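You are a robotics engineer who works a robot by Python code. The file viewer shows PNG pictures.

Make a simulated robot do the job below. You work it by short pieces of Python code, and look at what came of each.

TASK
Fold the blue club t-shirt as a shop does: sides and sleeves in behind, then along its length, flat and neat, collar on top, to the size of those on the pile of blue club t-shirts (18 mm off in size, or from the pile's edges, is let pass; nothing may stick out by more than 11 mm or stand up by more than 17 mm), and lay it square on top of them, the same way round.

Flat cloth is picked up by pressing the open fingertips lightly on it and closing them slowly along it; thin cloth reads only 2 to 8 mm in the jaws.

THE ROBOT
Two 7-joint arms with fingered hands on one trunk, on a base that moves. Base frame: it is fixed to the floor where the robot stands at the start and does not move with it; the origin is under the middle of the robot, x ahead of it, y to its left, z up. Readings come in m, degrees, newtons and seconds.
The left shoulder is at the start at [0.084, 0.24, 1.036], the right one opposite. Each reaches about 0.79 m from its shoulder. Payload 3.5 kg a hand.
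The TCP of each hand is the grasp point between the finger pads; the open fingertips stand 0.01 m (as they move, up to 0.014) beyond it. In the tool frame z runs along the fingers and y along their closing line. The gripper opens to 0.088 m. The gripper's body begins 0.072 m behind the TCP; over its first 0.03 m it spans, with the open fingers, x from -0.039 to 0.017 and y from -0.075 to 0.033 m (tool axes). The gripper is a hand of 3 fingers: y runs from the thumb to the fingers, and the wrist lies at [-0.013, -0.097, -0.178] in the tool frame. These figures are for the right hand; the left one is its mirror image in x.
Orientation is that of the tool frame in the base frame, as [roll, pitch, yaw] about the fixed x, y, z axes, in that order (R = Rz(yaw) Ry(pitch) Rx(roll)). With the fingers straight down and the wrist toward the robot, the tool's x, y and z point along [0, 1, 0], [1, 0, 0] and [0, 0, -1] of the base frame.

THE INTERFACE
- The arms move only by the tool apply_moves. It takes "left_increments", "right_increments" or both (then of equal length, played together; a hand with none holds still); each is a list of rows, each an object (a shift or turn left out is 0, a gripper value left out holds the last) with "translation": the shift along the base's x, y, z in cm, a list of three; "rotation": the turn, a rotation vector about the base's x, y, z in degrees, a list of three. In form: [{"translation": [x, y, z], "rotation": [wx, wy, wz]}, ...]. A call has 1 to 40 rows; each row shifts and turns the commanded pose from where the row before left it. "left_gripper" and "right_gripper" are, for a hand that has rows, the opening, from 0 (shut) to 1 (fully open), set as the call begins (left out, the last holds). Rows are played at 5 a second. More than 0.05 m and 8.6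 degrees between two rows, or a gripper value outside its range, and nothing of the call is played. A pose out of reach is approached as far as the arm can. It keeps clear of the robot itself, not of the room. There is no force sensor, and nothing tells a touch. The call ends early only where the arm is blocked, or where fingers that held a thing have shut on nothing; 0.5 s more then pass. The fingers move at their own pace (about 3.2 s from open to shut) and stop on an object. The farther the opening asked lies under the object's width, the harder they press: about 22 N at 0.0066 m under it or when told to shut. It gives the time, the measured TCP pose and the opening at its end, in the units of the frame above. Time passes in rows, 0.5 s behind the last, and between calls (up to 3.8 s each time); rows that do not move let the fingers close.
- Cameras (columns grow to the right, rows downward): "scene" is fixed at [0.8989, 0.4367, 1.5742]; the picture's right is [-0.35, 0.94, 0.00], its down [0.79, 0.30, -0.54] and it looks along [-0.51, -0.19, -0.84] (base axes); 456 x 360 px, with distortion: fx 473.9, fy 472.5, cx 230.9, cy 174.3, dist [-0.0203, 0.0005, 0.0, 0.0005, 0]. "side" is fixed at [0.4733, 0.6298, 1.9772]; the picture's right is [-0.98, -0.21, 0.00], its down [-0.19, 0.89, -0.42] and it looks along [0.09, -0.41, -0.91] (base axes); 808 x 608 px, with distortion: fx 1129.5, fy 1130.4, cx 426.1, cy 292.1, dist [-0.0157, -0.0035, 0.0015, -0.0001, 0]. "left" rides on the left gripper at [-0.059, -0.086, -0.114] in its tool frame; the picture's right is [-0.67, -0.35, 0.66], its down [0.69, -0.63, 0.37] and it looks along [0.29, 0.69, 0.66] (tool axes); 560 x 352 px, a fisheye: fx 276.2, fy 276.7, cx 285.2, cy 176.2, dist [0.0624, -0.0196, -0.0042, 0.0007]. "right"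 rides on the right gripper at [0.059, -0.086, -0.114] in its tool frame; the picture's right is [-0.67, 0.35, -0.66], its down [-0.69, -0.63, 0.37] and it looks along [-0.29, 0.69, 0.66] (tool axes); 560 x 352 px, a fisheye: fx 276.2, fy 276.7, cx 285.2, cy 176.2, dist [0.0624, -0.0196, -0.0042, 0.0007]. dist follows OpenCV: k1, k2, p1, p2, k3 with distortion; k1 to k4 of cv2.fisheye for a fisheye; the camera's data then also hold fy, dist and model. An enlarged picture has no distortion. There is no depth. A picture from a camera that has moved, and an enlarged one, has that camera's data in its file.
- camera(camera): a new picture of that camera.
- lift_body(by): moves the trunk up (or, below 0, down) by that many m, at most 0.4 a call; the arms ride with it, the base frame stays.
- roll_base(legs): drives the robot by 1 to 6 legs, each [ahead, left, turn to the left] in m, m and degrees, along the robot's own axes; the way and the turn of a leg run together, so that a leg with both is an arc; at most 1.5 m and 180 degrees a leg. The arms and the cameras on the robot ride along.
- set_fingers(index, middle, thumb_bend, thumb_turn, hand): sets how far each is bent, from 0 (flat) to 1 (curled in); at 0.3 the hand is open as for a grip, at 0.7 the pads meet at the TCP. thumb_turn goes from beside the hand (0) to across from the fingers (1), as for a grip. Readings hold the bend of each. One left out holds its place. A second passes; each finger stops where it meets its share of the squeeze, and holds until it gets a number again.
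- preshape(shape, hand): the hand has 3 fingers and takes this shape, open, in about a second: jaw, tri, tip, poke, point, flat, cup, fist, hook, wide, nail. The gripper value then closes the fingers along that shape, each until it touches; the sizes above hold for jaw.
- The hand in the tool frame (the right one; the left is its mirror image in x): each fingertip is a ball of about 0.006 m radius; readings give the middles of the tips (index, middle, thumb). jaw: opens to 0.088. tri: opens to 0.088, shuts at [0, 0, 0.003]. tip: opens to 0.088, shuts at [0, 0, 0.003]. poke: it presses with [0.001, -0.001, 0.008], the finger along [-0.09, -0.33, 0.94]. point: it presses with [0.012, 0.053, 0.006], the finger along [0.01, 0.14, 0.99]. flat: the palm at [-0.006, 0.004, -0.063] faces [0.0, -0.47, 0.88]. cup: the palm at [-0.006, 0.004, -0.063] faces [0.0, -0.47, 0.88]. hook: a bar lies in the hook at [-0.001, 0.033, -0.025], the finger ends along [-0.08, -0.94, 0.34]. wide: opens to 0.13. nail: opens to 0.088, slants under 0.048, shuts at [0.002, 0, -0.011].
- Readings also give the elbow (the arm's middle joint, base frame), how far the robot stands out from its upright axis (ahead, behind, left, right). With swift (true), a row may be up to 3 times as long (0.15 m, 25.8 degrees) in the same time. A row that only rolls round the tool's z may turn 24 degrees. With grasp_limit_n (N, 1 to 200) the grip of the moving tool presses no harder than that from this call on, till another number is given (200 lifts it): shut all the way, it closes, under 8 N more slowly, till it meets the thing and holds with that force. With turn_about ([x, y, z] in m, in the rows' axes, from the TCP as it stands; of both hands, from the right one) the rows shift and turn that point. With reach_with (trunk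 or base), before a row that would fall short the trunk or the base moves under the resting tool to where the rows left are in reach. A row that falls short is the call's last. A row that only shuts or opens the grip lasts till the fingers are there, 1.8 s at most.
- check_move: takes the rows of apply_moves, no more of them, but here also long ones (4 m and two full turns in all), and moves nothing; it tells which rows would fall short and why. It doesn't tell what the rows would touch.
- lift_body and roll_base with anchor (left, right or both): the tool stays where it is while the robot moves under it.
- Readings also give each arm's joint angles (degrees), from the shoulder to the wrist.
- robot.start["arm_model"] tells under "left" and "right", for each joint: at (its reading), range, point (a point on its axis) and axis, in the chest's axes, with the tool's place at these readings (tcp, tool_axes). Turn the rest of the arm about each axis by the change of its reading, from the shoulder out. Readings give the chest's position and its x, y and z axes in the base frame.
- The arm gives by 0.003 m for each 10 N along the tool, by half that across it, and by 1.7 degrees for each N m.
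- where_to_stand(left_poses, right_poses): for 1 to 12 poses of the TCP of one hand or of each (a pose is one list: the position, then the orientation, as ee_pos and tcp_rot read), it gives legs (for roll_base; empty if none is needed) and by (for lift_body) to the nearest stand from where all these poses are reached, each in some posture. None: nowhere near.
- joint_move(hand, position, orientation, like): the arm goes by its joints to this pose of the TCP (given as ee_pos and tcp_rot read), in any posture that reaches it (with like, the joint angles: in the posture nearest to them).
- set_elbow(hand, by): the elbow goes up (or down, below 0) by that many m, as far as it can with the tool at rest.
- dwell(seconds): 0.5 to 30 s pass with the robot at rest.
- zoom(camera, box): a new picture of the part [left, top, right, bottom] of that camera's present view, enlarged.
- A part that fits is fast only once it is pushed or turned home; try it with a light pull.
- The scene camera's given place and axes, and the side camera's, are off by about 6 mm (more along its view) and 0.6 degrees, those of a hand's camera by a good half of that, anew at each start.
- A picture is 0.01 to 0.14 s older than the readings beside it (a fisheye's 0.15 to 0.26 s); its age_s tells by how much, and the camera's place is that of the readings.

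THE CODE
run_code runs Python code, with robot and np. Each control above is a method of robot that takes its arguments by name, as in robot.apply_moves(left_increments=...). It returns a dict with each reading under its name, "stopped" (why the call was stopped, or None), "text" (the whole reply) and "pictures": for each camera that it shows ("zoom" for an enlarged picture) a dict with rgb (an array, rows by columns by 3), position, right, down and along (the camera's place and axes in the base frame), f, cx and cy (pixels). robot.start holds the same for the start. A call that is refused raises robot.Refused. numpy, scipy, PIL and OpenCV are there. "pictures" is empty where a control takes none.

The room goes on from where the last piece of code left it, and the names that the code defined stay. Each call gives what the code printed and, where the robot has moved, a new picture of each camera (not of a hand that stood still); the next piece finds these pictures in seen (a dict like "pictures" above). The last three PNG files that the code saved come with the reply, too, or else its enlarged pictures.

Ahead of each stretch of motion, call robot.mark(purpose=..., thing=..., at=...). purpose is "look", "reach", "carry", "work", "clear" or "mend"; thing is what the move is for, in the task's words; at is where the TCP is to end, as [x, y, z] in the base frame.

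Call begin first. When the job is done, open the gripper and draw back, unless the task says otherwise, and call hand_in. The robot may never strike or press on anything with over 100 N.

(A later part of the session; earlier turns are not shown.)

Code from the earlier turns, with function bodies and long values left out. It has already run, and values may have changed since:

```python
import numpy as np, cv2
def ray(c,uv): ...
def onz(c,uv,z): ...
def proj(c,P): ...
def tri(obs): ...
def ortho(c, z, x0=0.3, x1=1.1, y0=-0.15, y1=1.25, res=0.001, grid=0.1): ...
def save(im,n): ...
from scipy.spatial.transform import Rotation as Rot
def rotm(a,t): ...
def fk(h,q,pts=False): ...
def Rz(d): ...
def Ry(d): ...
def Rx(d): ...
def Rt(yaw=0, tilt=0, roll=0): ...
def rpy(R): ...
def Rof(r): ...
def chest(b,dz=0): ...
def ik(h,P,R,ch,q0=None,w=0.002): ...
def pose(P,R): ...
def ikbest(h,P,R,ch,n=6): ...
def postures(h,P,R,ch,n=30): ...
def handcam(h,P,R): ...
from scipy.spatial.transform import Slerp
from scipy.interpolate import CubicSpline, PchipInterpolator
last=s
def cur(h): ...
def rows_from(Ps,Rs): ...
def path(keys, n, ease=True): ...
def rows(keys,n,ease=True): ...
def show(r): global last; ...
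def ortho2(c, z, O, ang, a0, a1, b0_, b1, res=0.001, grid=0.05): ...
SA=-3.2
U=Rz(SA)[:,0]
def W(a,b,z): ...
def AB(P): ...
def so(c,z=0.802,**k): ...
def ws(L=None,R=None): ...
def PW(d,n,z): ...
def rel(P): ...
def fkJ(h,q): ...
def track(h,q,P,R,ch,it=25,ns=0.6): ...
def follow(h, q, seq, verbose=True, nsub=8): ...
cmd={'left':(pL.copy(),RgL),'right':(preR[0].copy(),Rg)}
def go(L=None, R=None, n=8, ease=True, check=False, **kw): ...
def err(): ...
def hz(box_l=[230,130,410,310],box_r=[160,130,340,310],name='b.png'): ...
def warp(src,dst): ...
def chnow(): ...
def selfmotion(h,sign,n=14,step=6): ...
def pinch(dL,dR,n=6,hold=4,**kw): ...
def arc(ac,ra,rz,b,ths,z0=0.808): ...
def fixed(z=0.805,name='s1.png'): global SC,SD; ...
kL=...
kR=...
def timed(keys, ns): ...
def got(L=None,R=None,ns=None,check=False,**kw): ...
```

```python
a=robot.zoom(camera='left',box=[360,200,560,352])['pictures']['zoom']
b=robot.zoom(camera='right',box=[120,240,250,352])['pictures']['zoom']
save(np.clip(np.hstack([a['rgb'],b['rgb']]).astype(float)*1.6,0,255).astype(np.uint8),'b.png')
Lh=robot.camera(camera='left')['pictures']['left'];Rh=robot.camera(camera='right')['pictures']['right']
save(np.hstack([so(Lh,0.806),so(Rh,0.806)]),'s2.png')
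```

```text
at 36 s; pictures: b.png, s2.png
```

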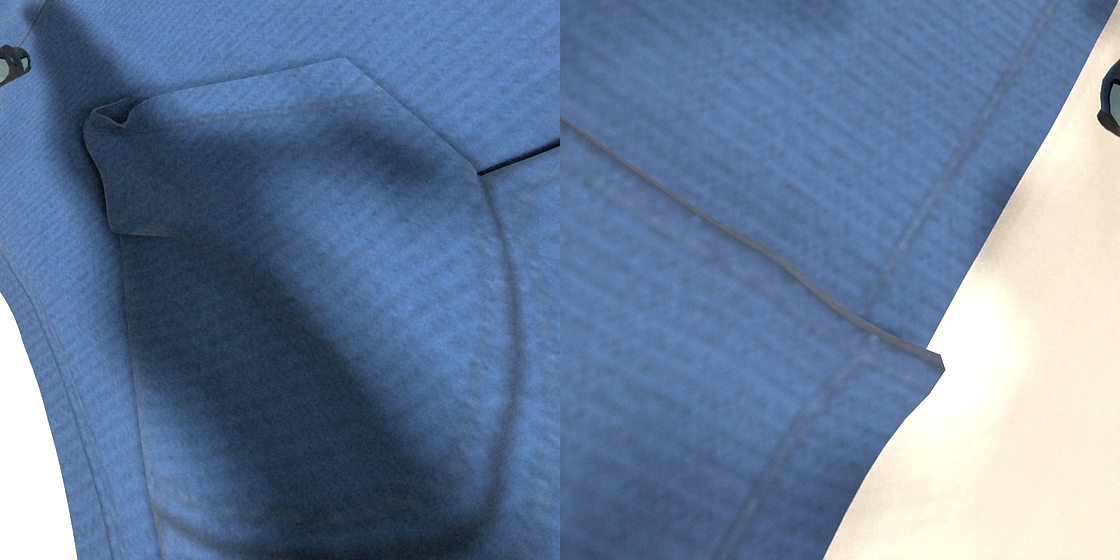

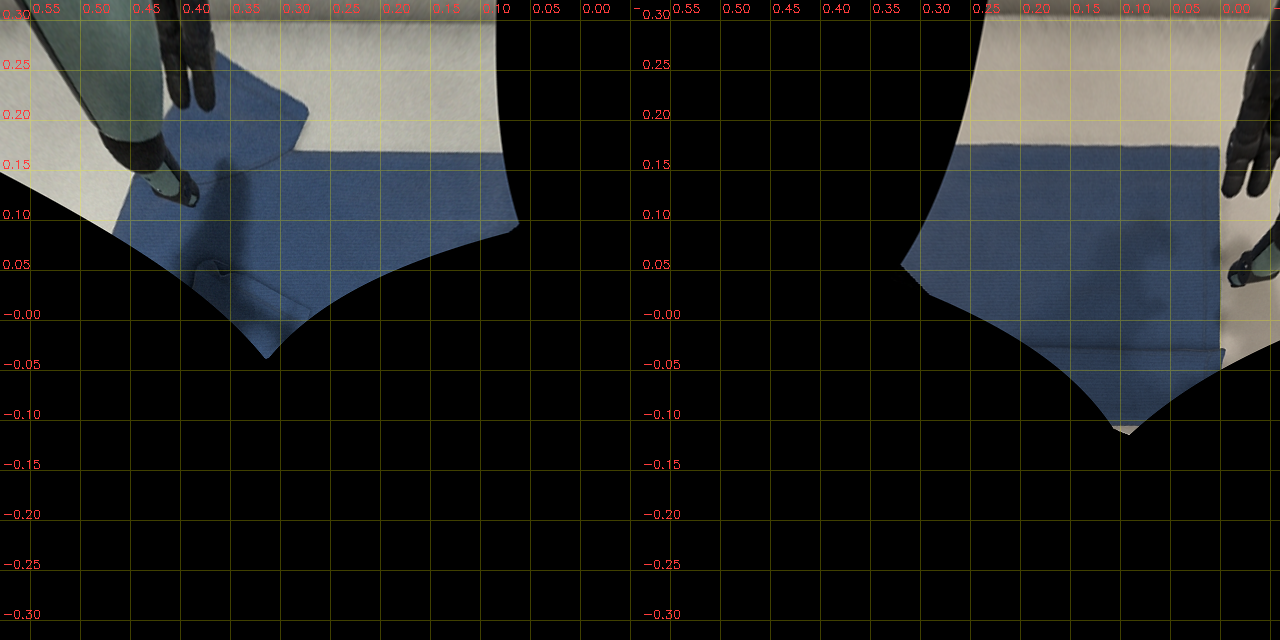

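```python
w=robot.zoom(camera='side',box=[110,0,400,200])['pictures']['zoom']
for z in (0.0,0.06,0.1): print(z,AB(onz(SD,[(291,146),(349,0),(312,151),(368,0)],z))[:,0])
print('table far edge',AB(onz(SD,[(132,107.5),(0,380)],0.8)),'near edge',AB(onz(SD,[(614,227),(525,607)],0.8)))
B2=(0.172,0.215,-3.2)
seqL=[('now',cur('left')[0],cur('left')[1],tuple(last['robot x, y, heading']),0),('rolled',cur('left')[0],cur('left')[1],B2,0),('far slv',W(.245,.350,.811),Rt(SA-25,0),B2,0),('top',W(.09,.350,.93),Rt(SA,0),B2,0),('over',W(-.035,.35,.83),Rt(SA+20,8),B2,0),('sweep',W(-.08,.34,.83),Rt(SA+20,0),B2,0)]
follow('left',last['left_joint angles'],seqL)
seqR=[('now',cur('right')[0],cur('right')[1],tuple(last['robot x, y, heading']),0),('far hem',W(.165,.024,.811),Rt(SA,0),B2,0),('over',W(.035,.024,.825),Rt(SA,20),B2,0),('sweep',W(-.02,.024,.825),Rt(SA,5),B2,0)]
follow('right',last['right_joint angles'],seqR);
```

```text
0.0 [0.3455 0.3425 0.3001 0.3022]
0.06 [0.3271 0.3243 0.2831 0.2852]
0.1 [0.3149 0.3121 0.2718 0.2738]
table far edge [[ 0.3102 -0.1038  0.8   ]
 [ 0.3162  0.2734  0.8   ]] near edge [[-0.3029 -0.0988  0.8   ]
 [-0.3034  0.3562  0.8   ]]
now        q [88, 35, -26, 39, 66, -70, 23] err 0 marg 37 elbow [0.42 0.49 1.  ] wrist [0.7  0.44 1.05]
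rolled     q [67, 62, -36, 106, 75, -87, 69] err 0 marg 38 elbow [0.52 0.65 0.98] wrist [0.7  0.44 1.05]
far slv    q [89, 31, -38, 28, 86, -67, 0] err 0 marg 26 elbow [0.6  0.48 0.99] wrist [0.88 0.44 0.99]
top        q [85, 64, -49, 101, 91, -99, 84] err 0 marg 43 elbow [0.55 0.63 1.04] wrist [0.71 0.41 1.11]
over       q [77, 69, -65, 135, 78, -120, 143] err 0 marg 9 elbow [0.52 0.66 1.01] wrist [0.57 0.37 0.99]
sweep      q [88, 72, -75, 141, 87, -115, 148] err 0 marg 3 elbow [0.52 0.66 1.05] wrist [0.54 0.37 1.01]
now        q [115, 42, -99, 68, -120, 61, -135] err 0 marg 34 elbow [ 0.39 -0.11  1.12] wrist [0.62 0.06 1.06]
far hem    q [110, 45, -104, 76, -125, 56, -124] err 0 marg 39 elbow [ 0.56 -0.12  1.09] wrist [0.77 0.05 0.99]
over       q [134, 45, -136, 123, -163, 73, -60] err 80 marg 1 elbow [ 0.54 -0.1   1.19] wrist [0.58 0.06 0.96]
sweep      q [130, 55, -124, 128, -155, 69, -78] err 59 marg 1 elbow [ 0.52 -0.15  1.18] wrist [0.57 0.06 0.99]
at 36 s; pictures: 106_zoom.png
```

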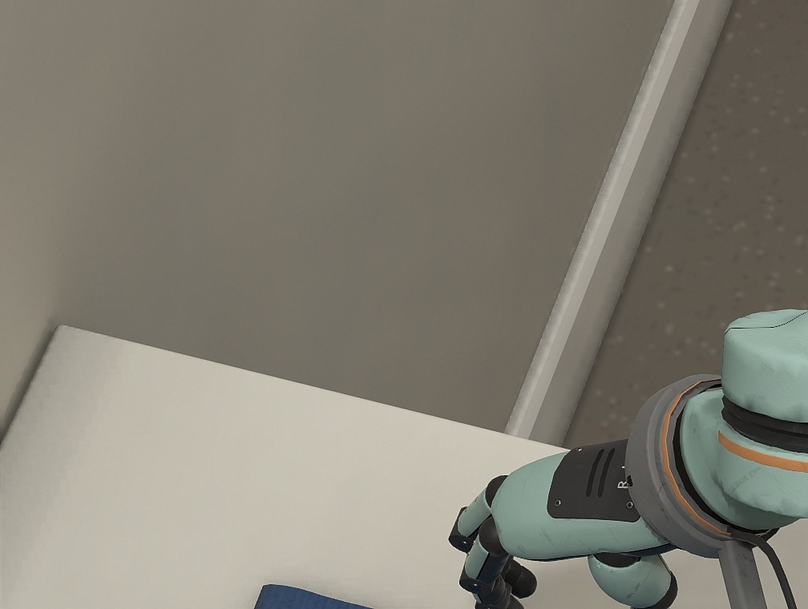

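```python
robot.mark(purpose='reach',thing='far hem corner and sleeve of the blue club t-shirt',at=W(0.1675,0.024,0.812).tolist())
r=robot.roll_base(legs=[[0.170,0.018,0]],anchor='left');show(r)
cmd['left']=(cur('left')[0],cmd['left'][1]);cmd['right']=(cur('right')[0],cur('right')[1]);err()
```

```text
t 40.7 stopped None
left [0.8167, 0.4027, 0.8898] [172.1, 0.2, 78.7] w 0.0365 bend [0.53, 0.53, 0.53, 1.0] q [58.7, 48.6, -15.9, 104.3, 73.2, -102.2, 61.7] el [0.511, 0.602, 0.91]
right [0.8948, 0.0743, 0.8891] [177.4, -0.1, 86.8] w 0.0365 bend [0.53, 0.53, 0.54, 1.0] q [110.0, 41.1, -87.9, 66.2, -128.8, 68.3, -140.0] el [0.559, -0.11, 1.094]
base [0.1717, 0.2052, -3.2] chest [0.2252, 0.2044, 1.0412] trunk [-0.127, 0.327]
  left ab [0.0965 0.3647 0.8898] meas-cmd mm [0. 0. 0.] rot [-0.2  0.1 -0.1] tips z [0.8898 0.89   0.884 ]
  right ab [0.1928 0.0411 0.8891] meas-cmd mm [0. 0. 0.] rot [0. 0. 0.] tips z [0.8865 0.8877 0.8839]
at 41 s; pictures: scene, right, side
```

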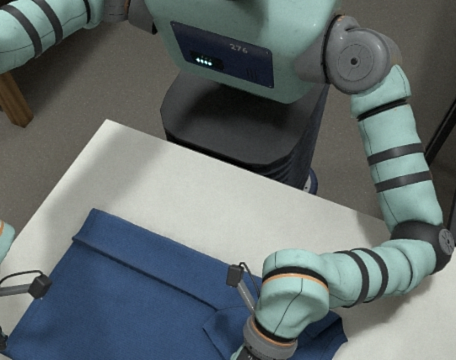

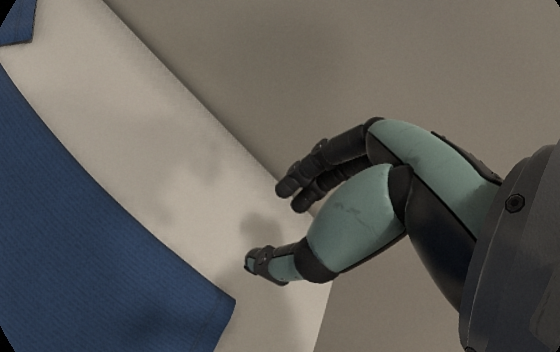

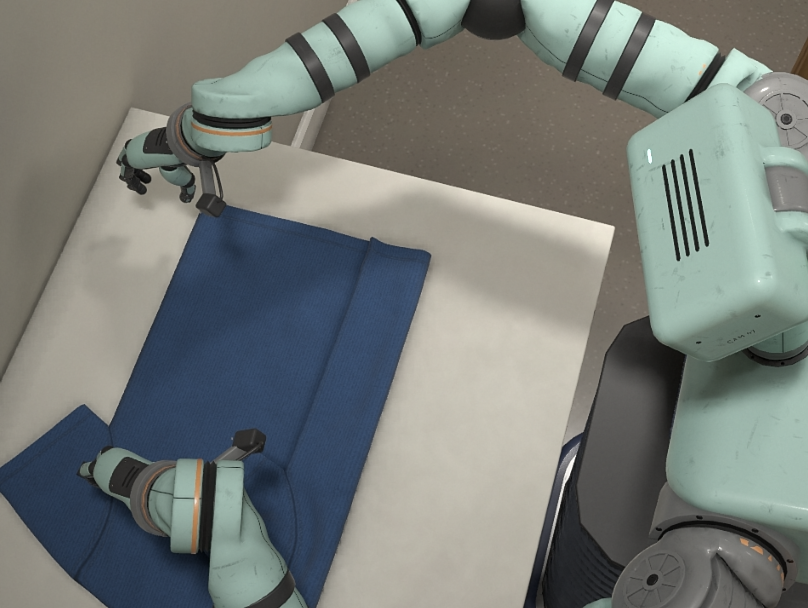

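```python
def predict(h,q,keys,ch=None,n=24,verbose=True,every=4):
    ch=ch or chnow();Ps,Rs=path(keys,n,False);q=np.array(q,float);out=[]
    for i,(P,R) in enumerate(zip(Ps,Rs)):
        q,ep,er,pts=track(h,q,P,R,ch,it=0);out.append((q,pts))
        if verbose and (i%every==0 or i==n): print(np.round(AB(P)[0],3),np.round(q).astype(int).tolist(),'elbow',np.round(pts[3],3),round(ep,1))
    return out
chA=(np.array([0.0513,0.1969,1.041]),chnow()[1])
print('past: lift -> over (got 74.6 40.8 -17.3 65.9 73.5 -94.4 34.8)')
predict('left',[47.7,67.7,-19.2,136.1,91.1,-125.1,113.8],[(W(-0.228,0.373,0.868),Rt(SA+12,1)),(W(-0.102,0.375,0.944),Rt(SA)),(W(0.0175,0.375,0.876),Rt(SA-12))],chA,every=24)
print('far fold')
predict('left',last['left_joint angles'],[cmd['left'],(W(.248,.3466,.812),Rt(SA-25)),(W(.09,.35,.93),Rt(SA)),(W(-.025,.35,.832),Rt(SA+20,0)),(W(-.07,.34,.835),Rt(SA+20,-8))]);
```

```text
past: lift -> over (got 74.6 40.8 -17.3 65.9 73.5 -94.4 34.8)
[-0.228  0.373  0.868] [48, 67, -19, 135, 91, -125, 113] elbow [0.278 0.67  0.944] 0.0
[0.018 0.375 0.876] [75, 40, -17, 65, 73, -94, 34] elbow [0.392 0.531 0.949] 0.0
far fold
[0.096 0.365 0.89 ] [59, 48, -16, 104, 72, -101, 61] elbow [0.513 0.601 0.908] 0.0
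[0.216 0.351 0.827] [75, 35, -21, 57, 67, -78, 22] elbow [0.569 0.512 0.936] 0.0
[0.246 0.347 0.815] [90, 27, -21, 21, 71, -69, -3] elbow [0.596 0.448 0.998] 0.0
[0.175 0.348 0.883] [75, 39, -21, 72, 73, -98, 45] elbow [0.566 0.533 0.945] 0.0
[0.083 0.35  0.929] [70, 48, -21, 101, 87, -123, 83] elbow [0.544 0.581 0.948] 0.0
[0.014 0.351 0.855] [58, 52, -27, 119, 84, -130, 110] elbow [0.505 0.614 0.913] 0.0
[-0.07   0.34   0.835] [58, 59, -34, 132, 104, -141, 139] elbow [0.494 0.638 0.934] 0.0
at 41 s; pictures: none, as the robot has not moved
```

```python
RL2=Rt(SA-25,0);RR2=Rt(SA,0)
gL=W(0.247,0.346,0.809);gR=W(0.1675,0.025,0.809)
kL=[(W(0.20,0.352,0.868),Rt(SA-20,3)),(gL+[-0.002,0,0.018],RL2),(gL,RL2)]
kR=[(W(0.177,0.031,0.855),Rt(SA,1)),(gR+[0,0,0.016],RR2),(gR,RR2)]
got(L=kL,R=kR,ns=[4,3,3],check=True)
```

```text
left hand would fall short: row 10 (row 10: the arm is stretched; short by 0.004 m and 0.0 degrees; the last pose is in reach with the trunk moved by -0.1 m; with reach_with the robot looks for a place from which the rows are in reach)
left fingertips at the last pose, as now bent (base frame): [[0.987, 0.359, 0.806], [0.993, 0.373, 0.806], [0.945, 0.387, 0.807]]
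right fingertips at the last pose, as now bent (base frame): [[0.892, 0.063, 0.806], [0.892, 0.049, 0.807], [0.842, 0.061, 0.807]]
at 41 s; pictures: scene, side
```

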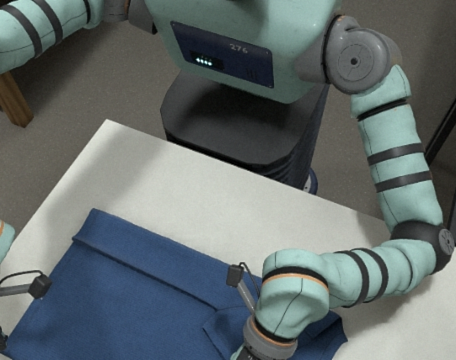

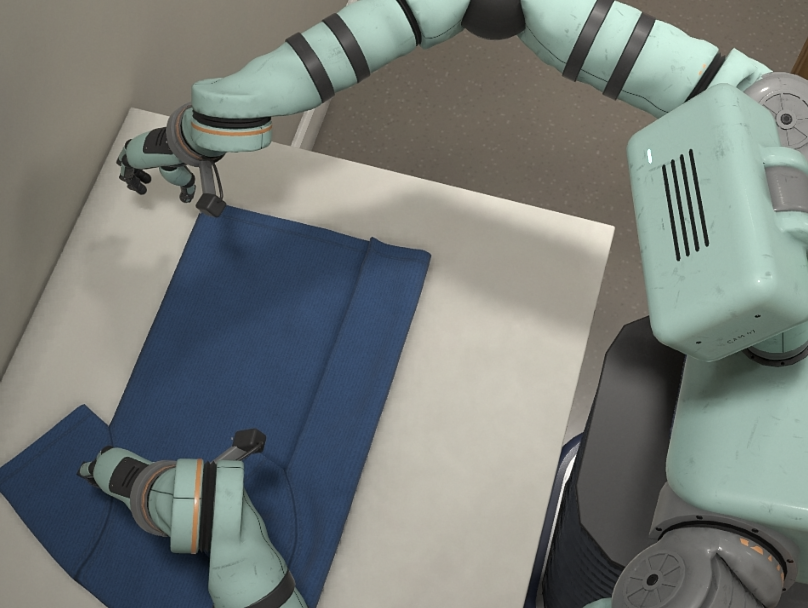

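```python
RL2=Rt(SA-17,0.5)
gL=W(0.2425,0.339,0.809)
kL=[(W(0.20,0.348,0.868),Rt(SA-15,3)),(gL+[-0.002,0,0.018],RL2),(gL,RL2)]
t=robot.check_move(left_increments=timed([cmd['left']]+kL,[4,3,3]),right_increments=timed([cmd['right']]+kR,[4,3,3]))['text'];print(t)
if t.startswith('every'):
    r=got(L=kL,R=kR,ns=[4,3,3])
    Lz2,Rz2=hz();fixed(0.803)
```

```text
every row is in reach
left fingertips at the last pose, as now bent (base frame): [[0.984, 0.356, 0.806], [0.988, 0.37, 0.806], [0.939, 0.378, 0.807]]
right fingertips at the last pose, as now bent (base frame): [[0.892, 0.063, 0.806], [0.892, 0.049, 0.807], [0.842, 0.061, 0.807]]
t 43.1 stopped None
left [0.9619, 0.368, 0.8111] [179.6, 0.0, 69.6] w 0.0365 bend [0.53, 0.53, 0.52, 1.0] q [84.8, 28.3, -22.9, 34.4, 66.5, -71.5, 12.5] el [0.588, 0.464, 0.973]
right [0.868, 0.059, 0.8111] [-180.0, 0.1, 86.8] w 0.0367 bend [0.53, 0.53, 0.54, 1.0] q [103.0, 43.2, -90.1, 72.9, -133.2, 64.2, -132.2] el [0.556, -0.131, 1.061]
base [0.1717, 0.2052, -3.2] chest [0.224, 0.2041, 1.0415] trunk [-0.127, 0.327]
  left ab [0.2434 0.3381 0.8111] meas-cmd mm [ 0.9 -0.9  2.1] rot [ 0.   0.1 -0.2] tips z [0.8079 0.8083 0.8085]
  right ab [0.1669 0.0244 0.8111] meas-cmd mm [-0.6 -0.6  2.1] rot [-0.1  0.  -0. ] tips z [0.8074 0.8086 0.8079]
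at 43 s; pictures: scene, right, left, side, b.png, s1.png
```

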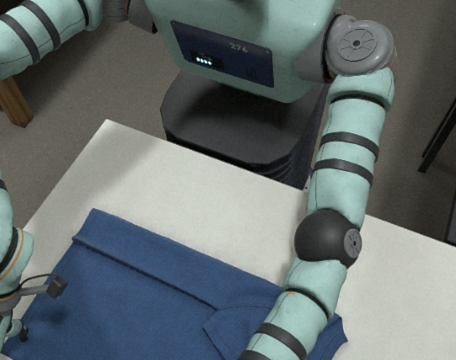

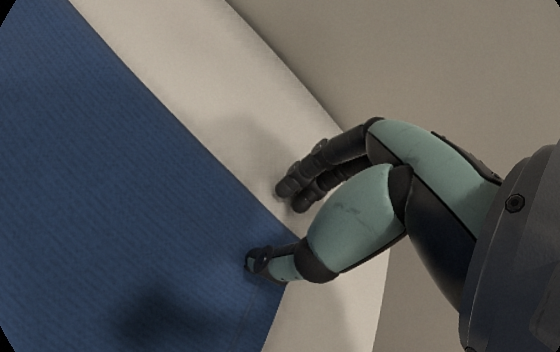

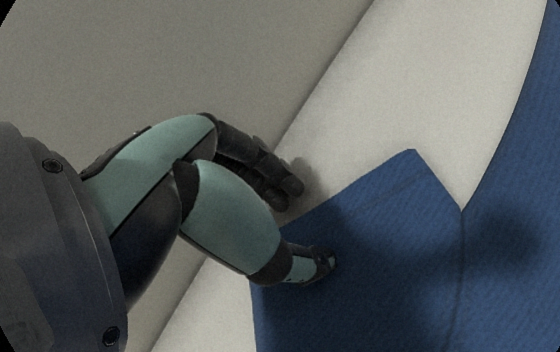

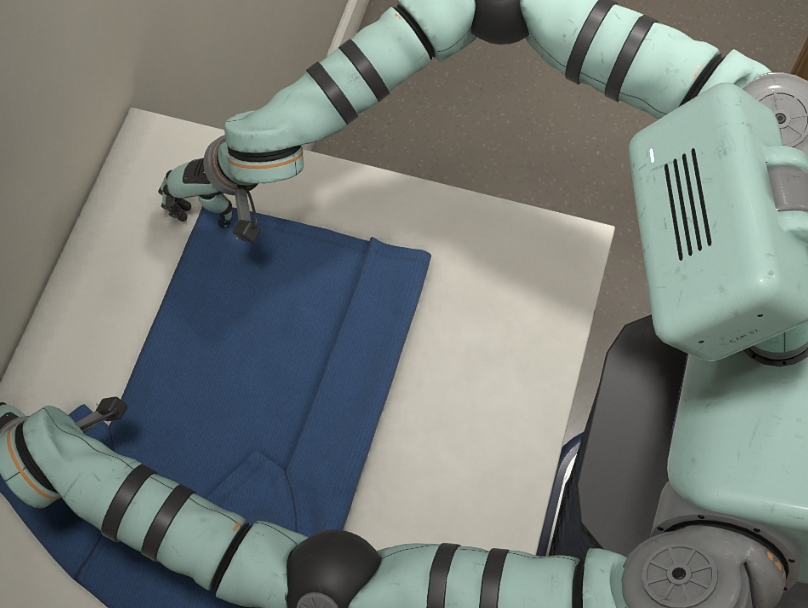

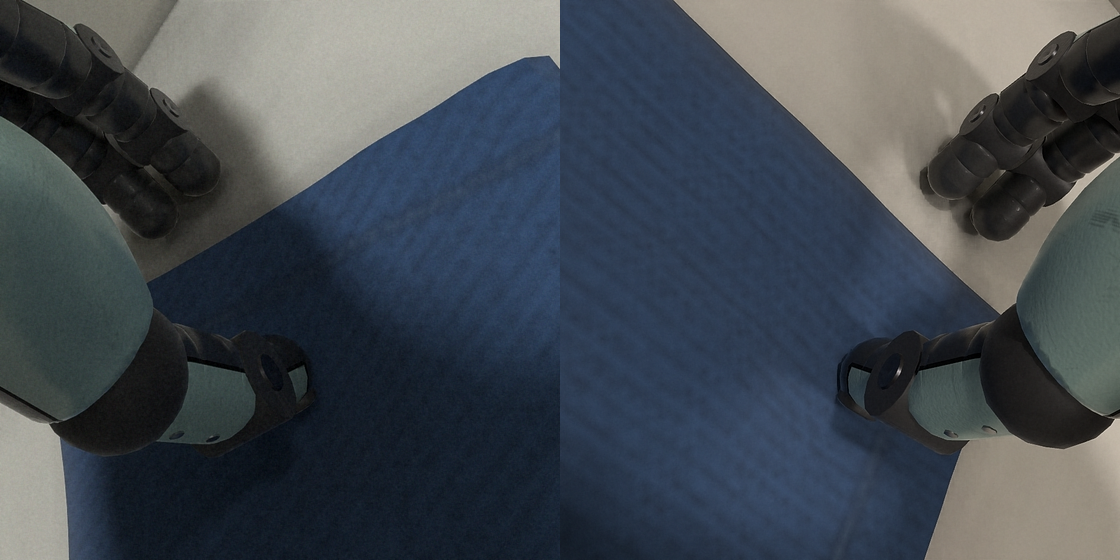

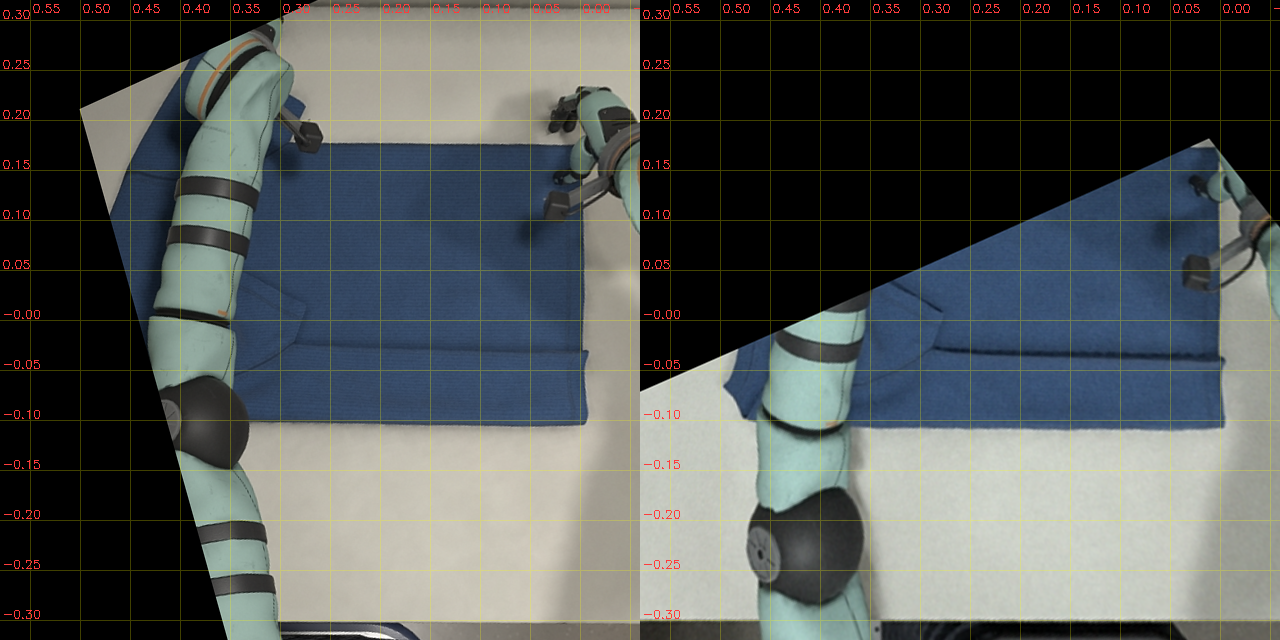

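```python
eL=Rz(SA-17)[:,0]
robot.mark(purpose='work',thing='pinch the far hem corner and sleeve of the blue club t-shirt',at=(cmd['right'][0]-0.019*U).tolist())
r=pinch(-0.019*eL+[0,0,0.001],-0.019*U+[0,0,0.001],n=6,hold=3,grasp_limit_n=10)
Lz2,Rz2=hz();fixed(0.803)
```

```text
t 45.6 stopped None
left [0.9427, 0.375, 0.8122] [179.6, 0.0, 69.6] w 0.0 bend [0.71, 0.71, 0.7, 1.0] q [78.4, 31.9, -22.2, 48.5, 67.2, -77.4, 20.0] el [0.576, 0.493, 0.948]
right [0.8485, 0.0609, 0.8119] [-180.0, 0.1, 86.9] w 0.0 bend [0.7, 0.71, 0.7, 1.0] q [103.5, 45.9, -90.9, 79.7, -135.9, 65.9, -128.1] el [0.551, -0.143, 1.067]
base [0.1717, 0.2052, -3.2] chest [0.2239, 0.204, 1.0413] trunk [-0.127, 0.327]
  left ab [0.2238 0.344  0.8122] meas-cmd mm [-0.5 -0.5  2.2] rot [ 0.   0.1 -0.2] tips z [0.8091 0.8076 0.8091]
  right ab [0.1473 0.0252 0.8119] meas-cmd mm [-1.2  0.2  1.9] rot [-0.1  0.   0.1] tips z [0.8086 0.8082 0.8083]
at 46 s; pictures: scene, right, left, side, b.png, s1.png
```

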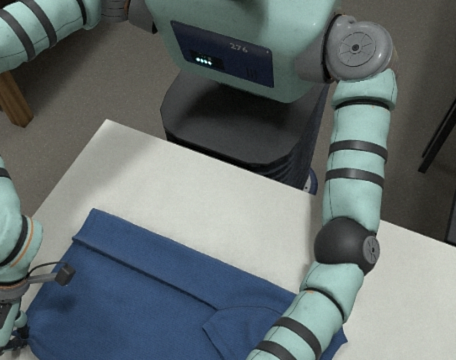

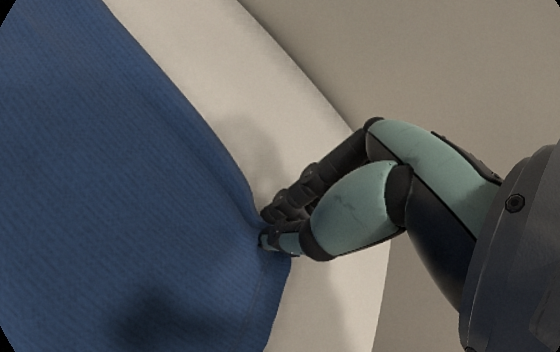

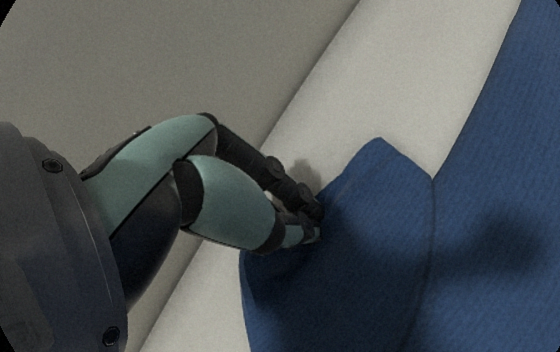

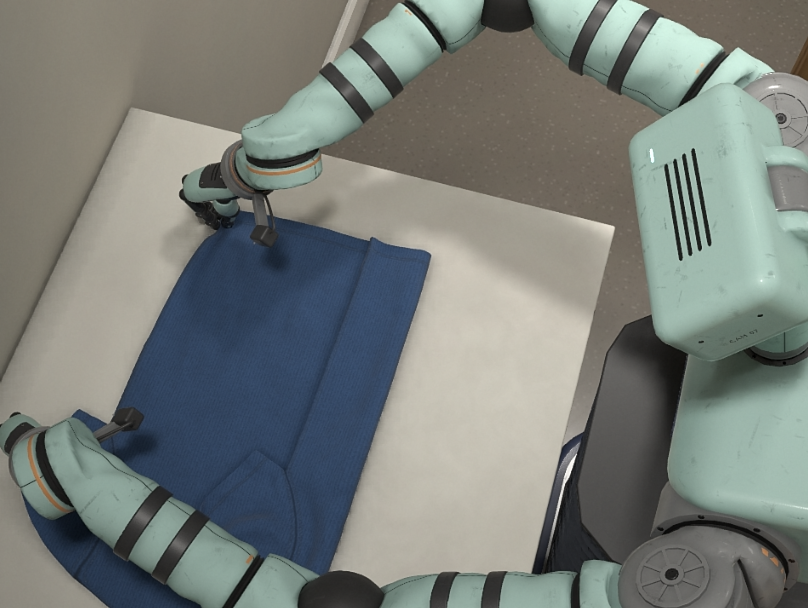

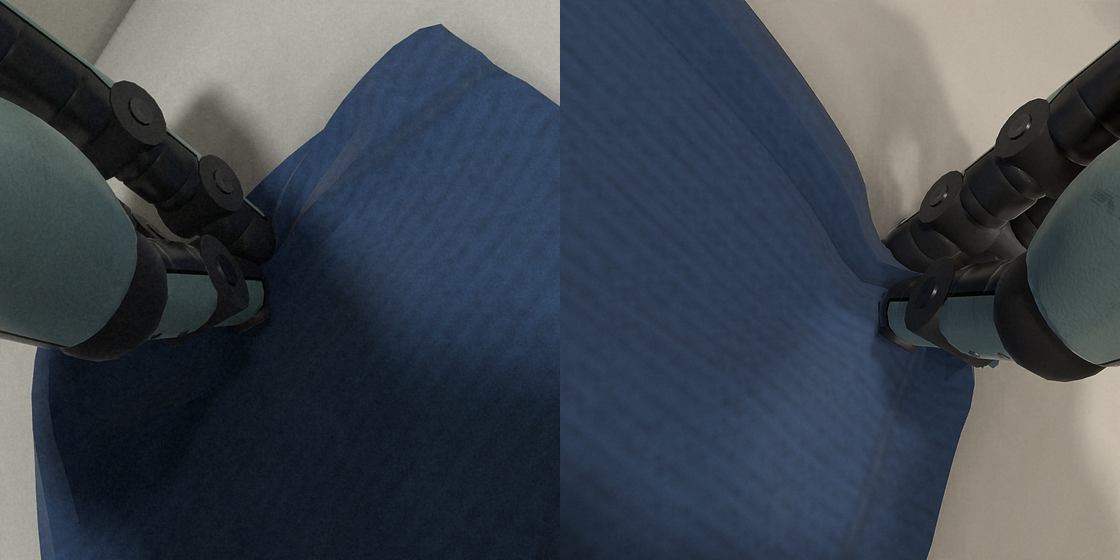

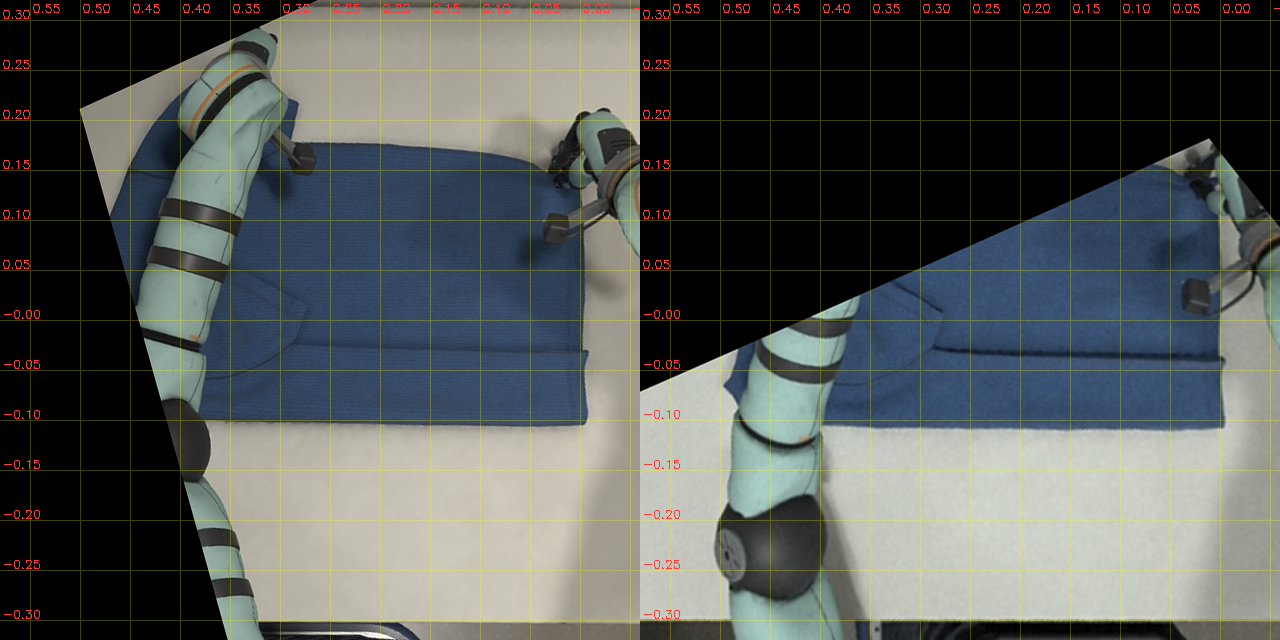

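```python
robot.mark(purpose='work',thing='fold the far side and sleeve of the blue club t-shirt in',at=W(0.033,0.025,0.825).tolist())
r=go(L=[(W(0.212,0.344,0.838),RL2),(W(0.178,0.344,0.878),Rt(SA-12,0))],R=[(W(0.143,0.025,0.823),RR2),(W(0.131,0.025,0.840),RR2)],n=6)
Lz2,Rz2=hz([200,100,440,340],[130,100,370,340])
a=robot.zoom(camera='side',box=[0,380,300,608])
```

```text
t 47.4 stopped None
left [0.8965, 0.3776, 0.8781] [180.0, 0.4, 74.6] w 0.0 bend [0.7, 0.71, 0.7, 1.0] q [74.6, 38.3, -20.2, 72.1, 72.9, -97.6, 43.6] el [0.565, 0.531, 0.944]
right [0.8316, 0.0611, 0.8403] [-180.0, 0.1, 86.8] w 0.0 bend [0.7, 0.71, 0.7, 1.0] q [106.8, 49.6, -91.1, 86.4, -135.8, 69.6, -127.1] el [0.544, -0.155, 1.088]
base [0.1717, 0.2052, -3.2] chest [0.2251, 0.204, 1.0412] trunk [-0.127, 0.327]
  left ab [0.1776 0.344  0.8781] meas-cmd mm [-0.4  0.1  0.1] rot [-0.4  0.1 -0.2] tips z [0.8754 0.8734 0.8751]
  right ab [0.1304 0.0244 0.8403] meas-cmd mm [-0.6 -0.5  0.3] rot [-0.1  0.  -0. ] tips z [0.8373 0.8366 0.8375]
at 47 s; pictures: scene, right, left, side, b.png
```

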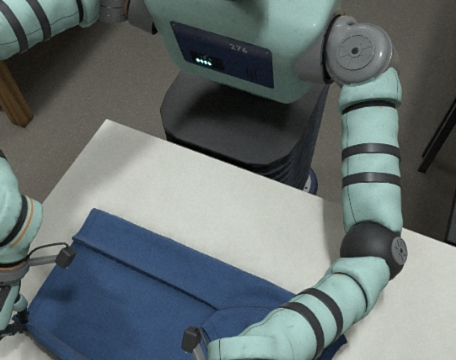

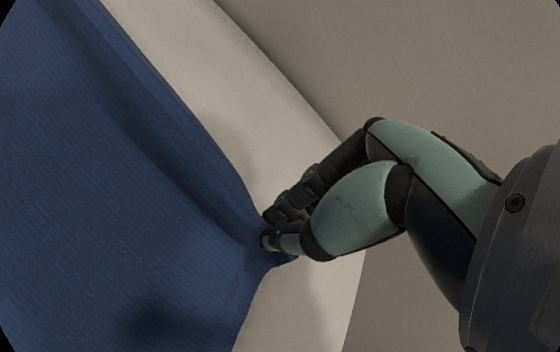

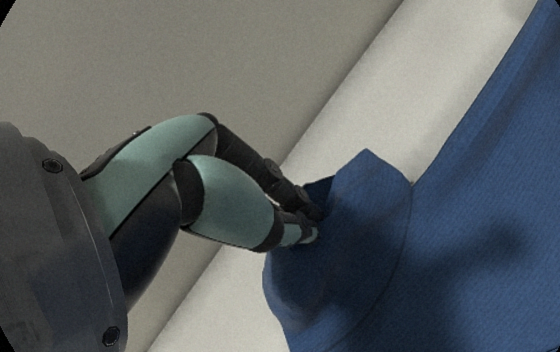

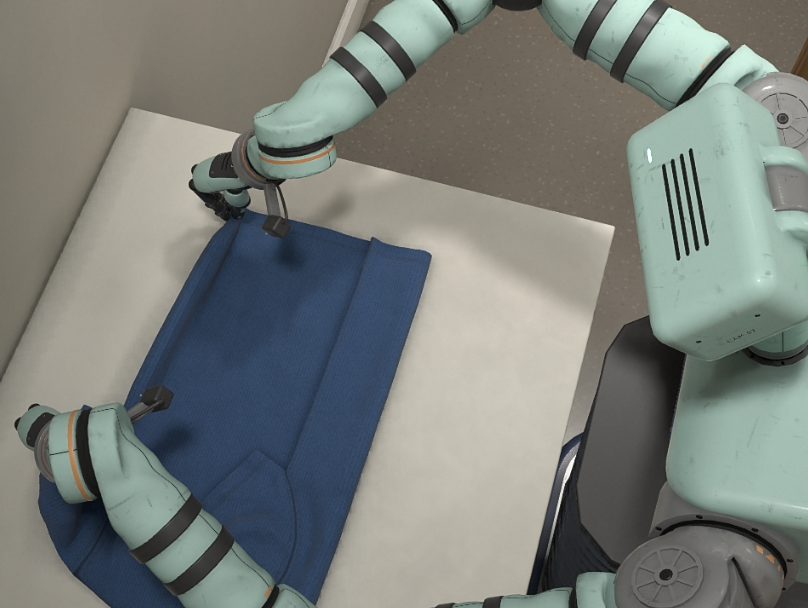

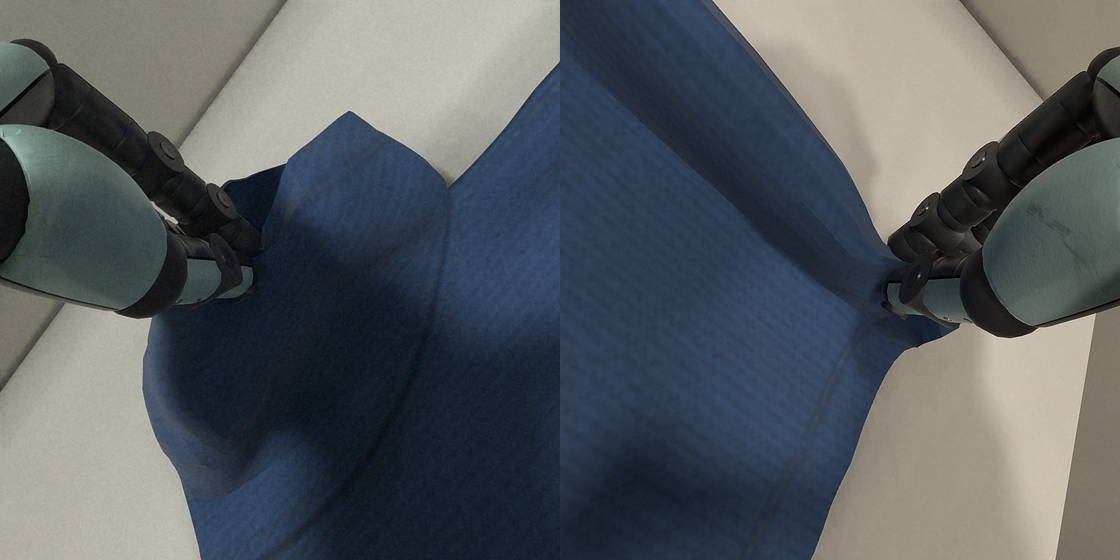

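```python
kL=[(W(0.135,0.344,0.912),Rt(SA-6,0)),(W(0.095,0.344,0.928),Rt(SA,0)),(W(0.045,0.344,0.905),Rt(SA+6,2))]
kR=[(W(0.112,0.025,0.853),RR2),(W(0.090,0.025,0.858),RR2),(W(0.063,0.025,0.850),Rt(SA,2))]
go(L=kL,R=kR,n=9,check=True)
r=go(L=kL,R=kR,n=9)
Lz2,Rz2=hz([200,60,490,350],[80,60,370,350]);fixed()
```

```text
every row is in reach
left fingertips at the last pose, as now bent (base frame): [[0.767, 0.38, 0.902], [0.765, 0.396, 0.901], [0.76, 0.386, 0.902]]
right fingertips at the last pose, as now bent (base frame): [[0.765, 0.069, 0.848], [0.764, 0.056, 0.847], [0.754, 0.064, 0.847]]
t 50.4 stopped None
left [0.765, 0.3848, 0.9047] [178.2, 0.2, 92.4] w 0.0 bend [0.7, 0.71, 0.7, 1.0] q [64.6, 51.3, -23.3, 113.4, 86.6, -126.5, 97.4] el [0.524, 0.602, 0.936]
right [0.7632, 0.0652, 0.8505] [178.1, -0.2, 86.9] w 0.0 bend [0.7, 0.71, 0.7, 1.0] q [109.2, 57.1, -92.8, 107.0, -144.6, 76.4, -115.3] el [0.524, -0.186, 1.108]
base [0.1717, 0.2052, -3.2] chest [0.2246, 0.2041, 1.0412] trunk [-0.127, 0.327]
  left ab [0.0459 0.3439 0.9047] meas-cmd mm [ 0.9 -0.2 -0.3] rot [-0.2  0.2 -0.4] tips z [0.9021 0.9001 0.9016]
  right ab [0.0619 0.0247 0.8505] meas-cmd mm [-1.1 -0.2  0.5] rot [0.2 0.1 0.1] tips z [0.8475 0.8468 0.8474]
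at 51 s; pictures: scene, right, left, side, b.png, s1.png
```

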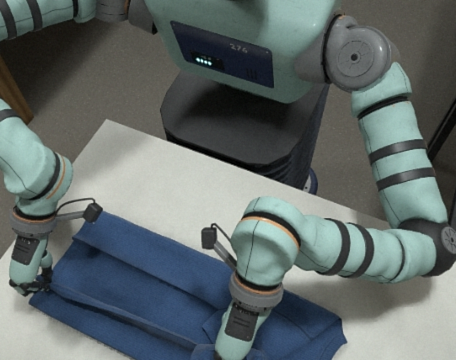

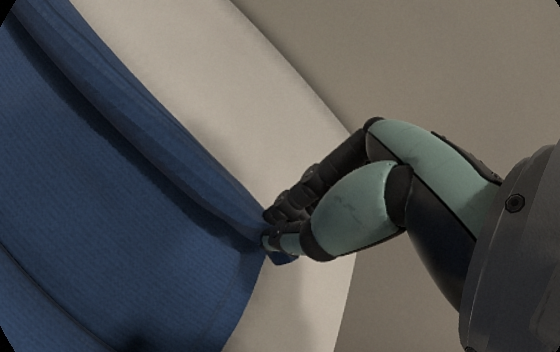

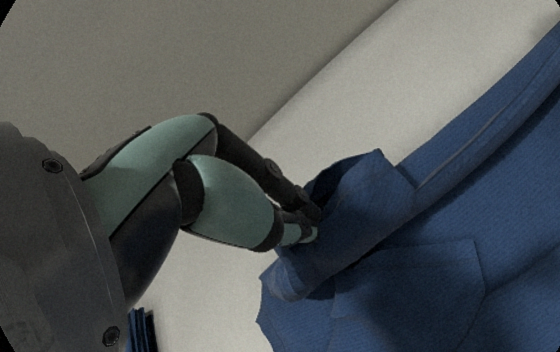

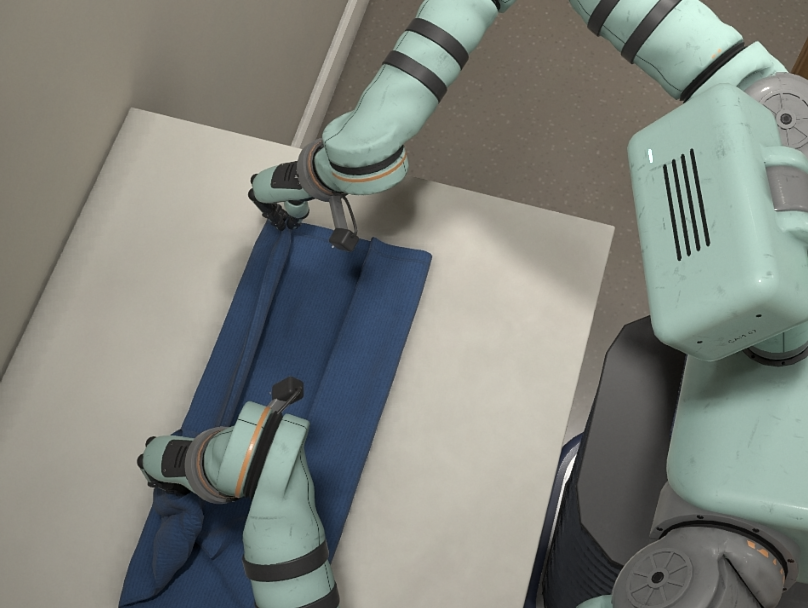

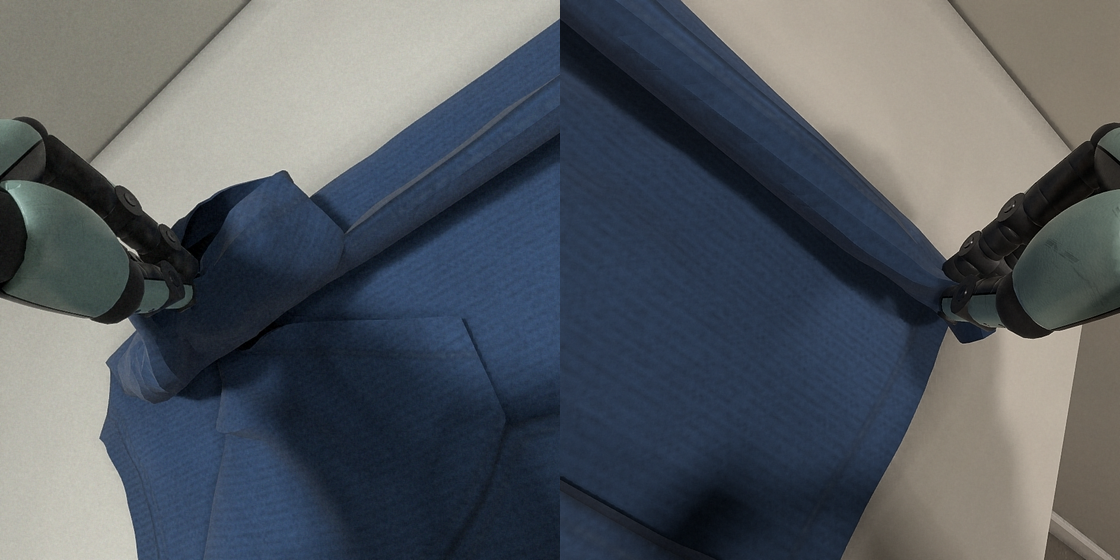

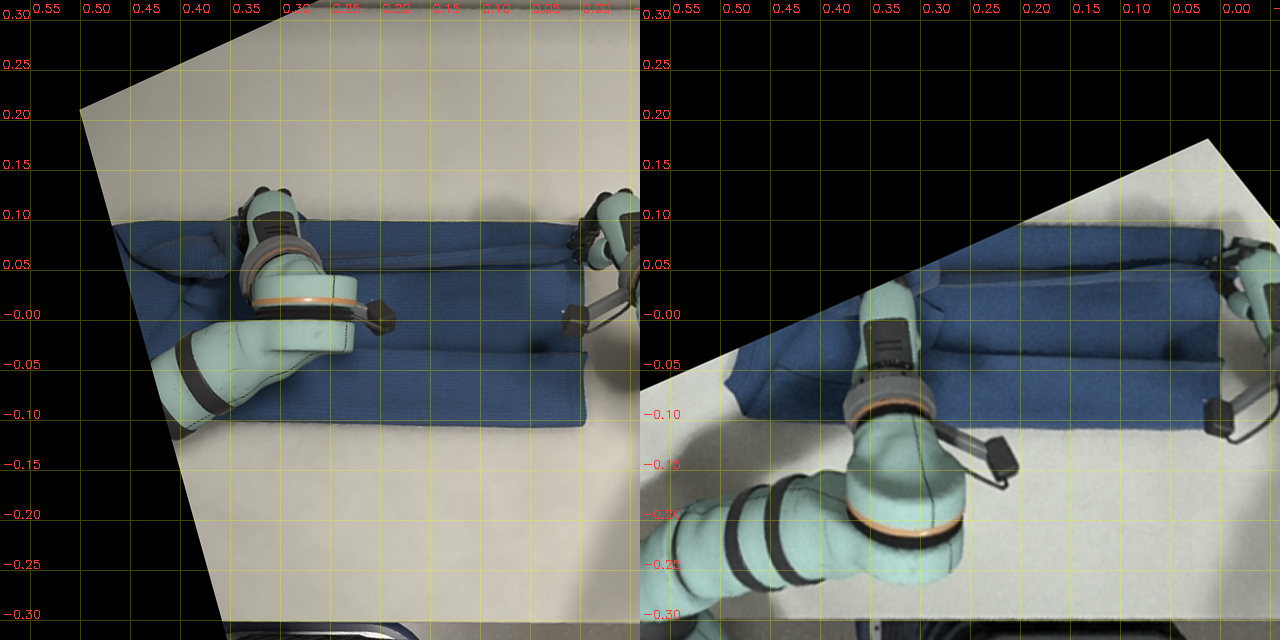

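```python
kL=[(W(0.005,0.344,0.869),Rt(SA+10,7)),(W(-0.030,0.344,0.835),Rt(SA+14,12))]
kR=[(W(0.047,0.025,0.838),Rt(SA,4)),(W(0.032,0.025,0.825),Rt(SA,6))]
predict('left',last['left_joint angles'],[cmd['left']]+kL+[(W(-0.08,0.35,0.84),Rt(SA+14,-5))],n=8,every=2)
predict('right',last['right_joint angles'],[cmd['right']]+kR+[(W(-0.015,0.025,0.83),Rt(SA,-5))],n=8,every=2)
t=robot.check_move(left_increments=rows([cmd['left']]+kL,8),right_increments=rows([cmd['right']]+kR,8))['text'];print(t)
```

```text
[0.045 0.344 0.905] [64, 51, -23, 113, 86, -126, 97] elbow [0.525 0.601 0.935] 0.0
[0.008 0.344 0.871] [56, 53, -25, 125, 78, -127, 107] elbow [0.498 0.619 0.91 ] 0.0
[-0.029  0.344  0.835] [48, 52, -30, 135, 66, -130, 116] elbow [0.469 0.628 0.882] 0.0
[-0.057  0.346  0.836] [48, 54, -27, 137, 83, -138, 124] elbow [0.469 0.634 0.89 ] 0.0
[-0.08  0.35  0.84] [51, 59, -26, 137, 100, -141, 130] elbow [0.473 0.647 0.915] 0.0
[0.063 0.025 0.85 ] [109, 56, -93, 106, -145, 76, -115] elbow [ 0.528 -0.184  1.105] 0.0
[0.042 0.025 0.833] [108, 57, -95, 112, -153, 78, -108] elbow [ 0.526 -0.189  1.098] 0.0
[0.023 0.025 0.825] [107, 58, -96, 116, -155, 80, -106] elbow [ 0.525 -0.192  1.097] 0.0
[0.004 0.025 0.826] [108, 58, -95, 118, -149, 81, -108] elbow [ 0.522 -0.195  1.101] 0.0
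[-0.015  0.025  0.83 ] [109, 59, -94, 119, -144, 82, -111] elbow [ 0.519 -0.197  1.107] 0.0
every row is in reach
left fingertips at the last pose, as now bent (base frame): [[0.694, 0.385, 0.833], [0.689, 0.4, 0.831], [0.686, 0.389, 0.831]]
right fingertips at the last pose, as now bent (base frame): [[0.734, 0.071, 0.823], [0.733, 0.058, 0.822], [0.723, 0.066, 0.822]]
at 51 s; pictures: scene, side
```

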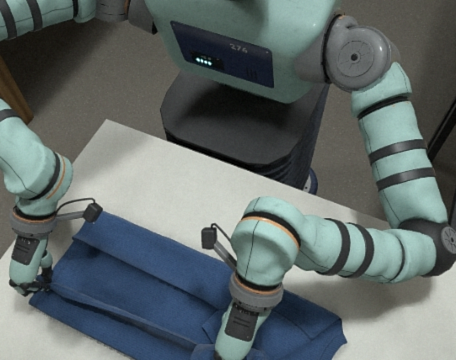

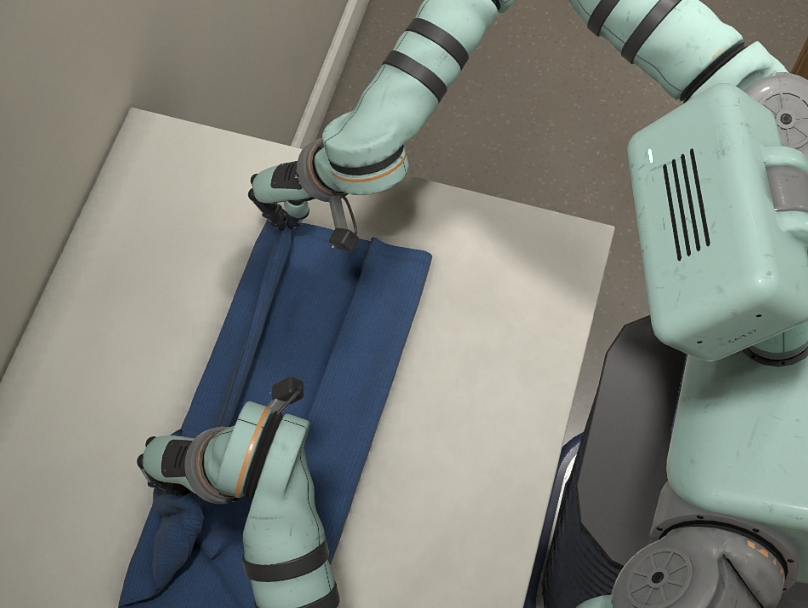

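```python
r=robot.set_elbow(hand='left',by=0.07);show(r)
predict('left',last['left_joint angles'],[cmd['left']]+kL+[(W(-0.08,0.35,0.84),Rt(SA+14,-5))],n=8,every=2)
t=robot.check_move(left_increments=rows([cmd['left']]+kL,8),right_increments=rows([cmd['right']]+kR,8))['text'];print(t)
if t.startswith('every') and r['stopped'] is None:
    r=go(L=kL,R=kR,n=8)
    Lz2,Rz2=hz([200,60,490,350],[80,60,370,350]);fixed()
```

```text
t 51.5 stopped None
left [0.7655, 0.3847, 0.9052] [178.2, 0.2, 92.5] w 0.0 bend [0.7, 0.71, 0.7, 1.0] q [75.0, 64.6, -41.1, 113.9, 87.6, -108.9, 98.8] el [0.521, 0.634, 1.005]
right [0.7635, 0.0652, 0.8501] [178.2, -0.2, 86.9] w 0.0 bend [0.7, 0.71, 0.7, 1.0] q [109.3, 57.2, -92.7, 107.0, -144.5, 76.5, -115.3] el [0.524, -0.186, 1.107]
base [0.1717, 0.2052, -3.2] chest [0.2252, 0.2042, 1.0402] trunk [-0.127, 0.327]
[0.045 0.344 0.905] [75, 64, -41, 114, 87, -109, 99] elbow [0.522 0.633 1.003] 0.0
[0.008 0.344 0.871] [68, 67, -44, 126, 78, -111, 112] elbow [0.504 0.649 0.989] 0.0
[-0.029  0.344  0.835] [62, 67, -49, 135, 68, -118, 127] elbow [0.49  0.655 0.966] 0.0
[-0.057  0.346  0.836] [63, 70, -47, 138, 81, -119, 129] elbow [0.486 0.663 0.981] 0.0
[-0.08  0.35  0.84] [65, 73, -45, 137, 93, -117, 127] elbow [0.481 0.671 0.999] 0.0
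every row is in reach
left fingertips at the last pose, as now bent (base frame): [[0.694, 0.385, 0.833], [0.689, 0.4, 0.831], [0.686, 0.389, 0.831]]
right fingertips at the last pose, as now bent (base frame): [[0.734, 0.071, 0.823], [0.733, 0.058, 0.822], [0.723, 0.066, 0.822]]
t 54.1 stopped None
left [0.6899, 0.3892, 0.8352] [168.2, 0.1, 100.7] w 0.0 bend [0.7, 0.71, 0.7, 1.0] q [62.3, 66.6, -48.7, 136.1, 68.9, -118.9, 127.7] el [0.489, 0.656, 0.967]
right [0.7322, 0.0668, 0.8254] [174.0, 0.2, 86.9] w 0.0 bend [0.7, 0.71, 0.7, 1.0] q [107.2, 57.9, -95.8, 116.4, -157.7, 80.5, -105.3] el [0.522, -0.192, 1.097]
base [0.1717, 0.2052, -3.2] chest [0.2245, 0.2043, 1.0405] trunk [-0.127, 0.327]
  left ab [-0.0294  0.3441  0.8352] meas-cmd mm [0.7 0.1 0.2] rot [-0.1  0.2 -0.1] tips z [0.8329 0.8307 0.8313]
  right ab [0.0309 0.0246 0.8254] meas-cmd mm [-1.1 -0.4  0.4] rot [-0.2  0.   0.1] tips z [0.8225 0.8219 0.8215]
at 54 s; pictures: scene, right, left, side, b.png, s1.png
```

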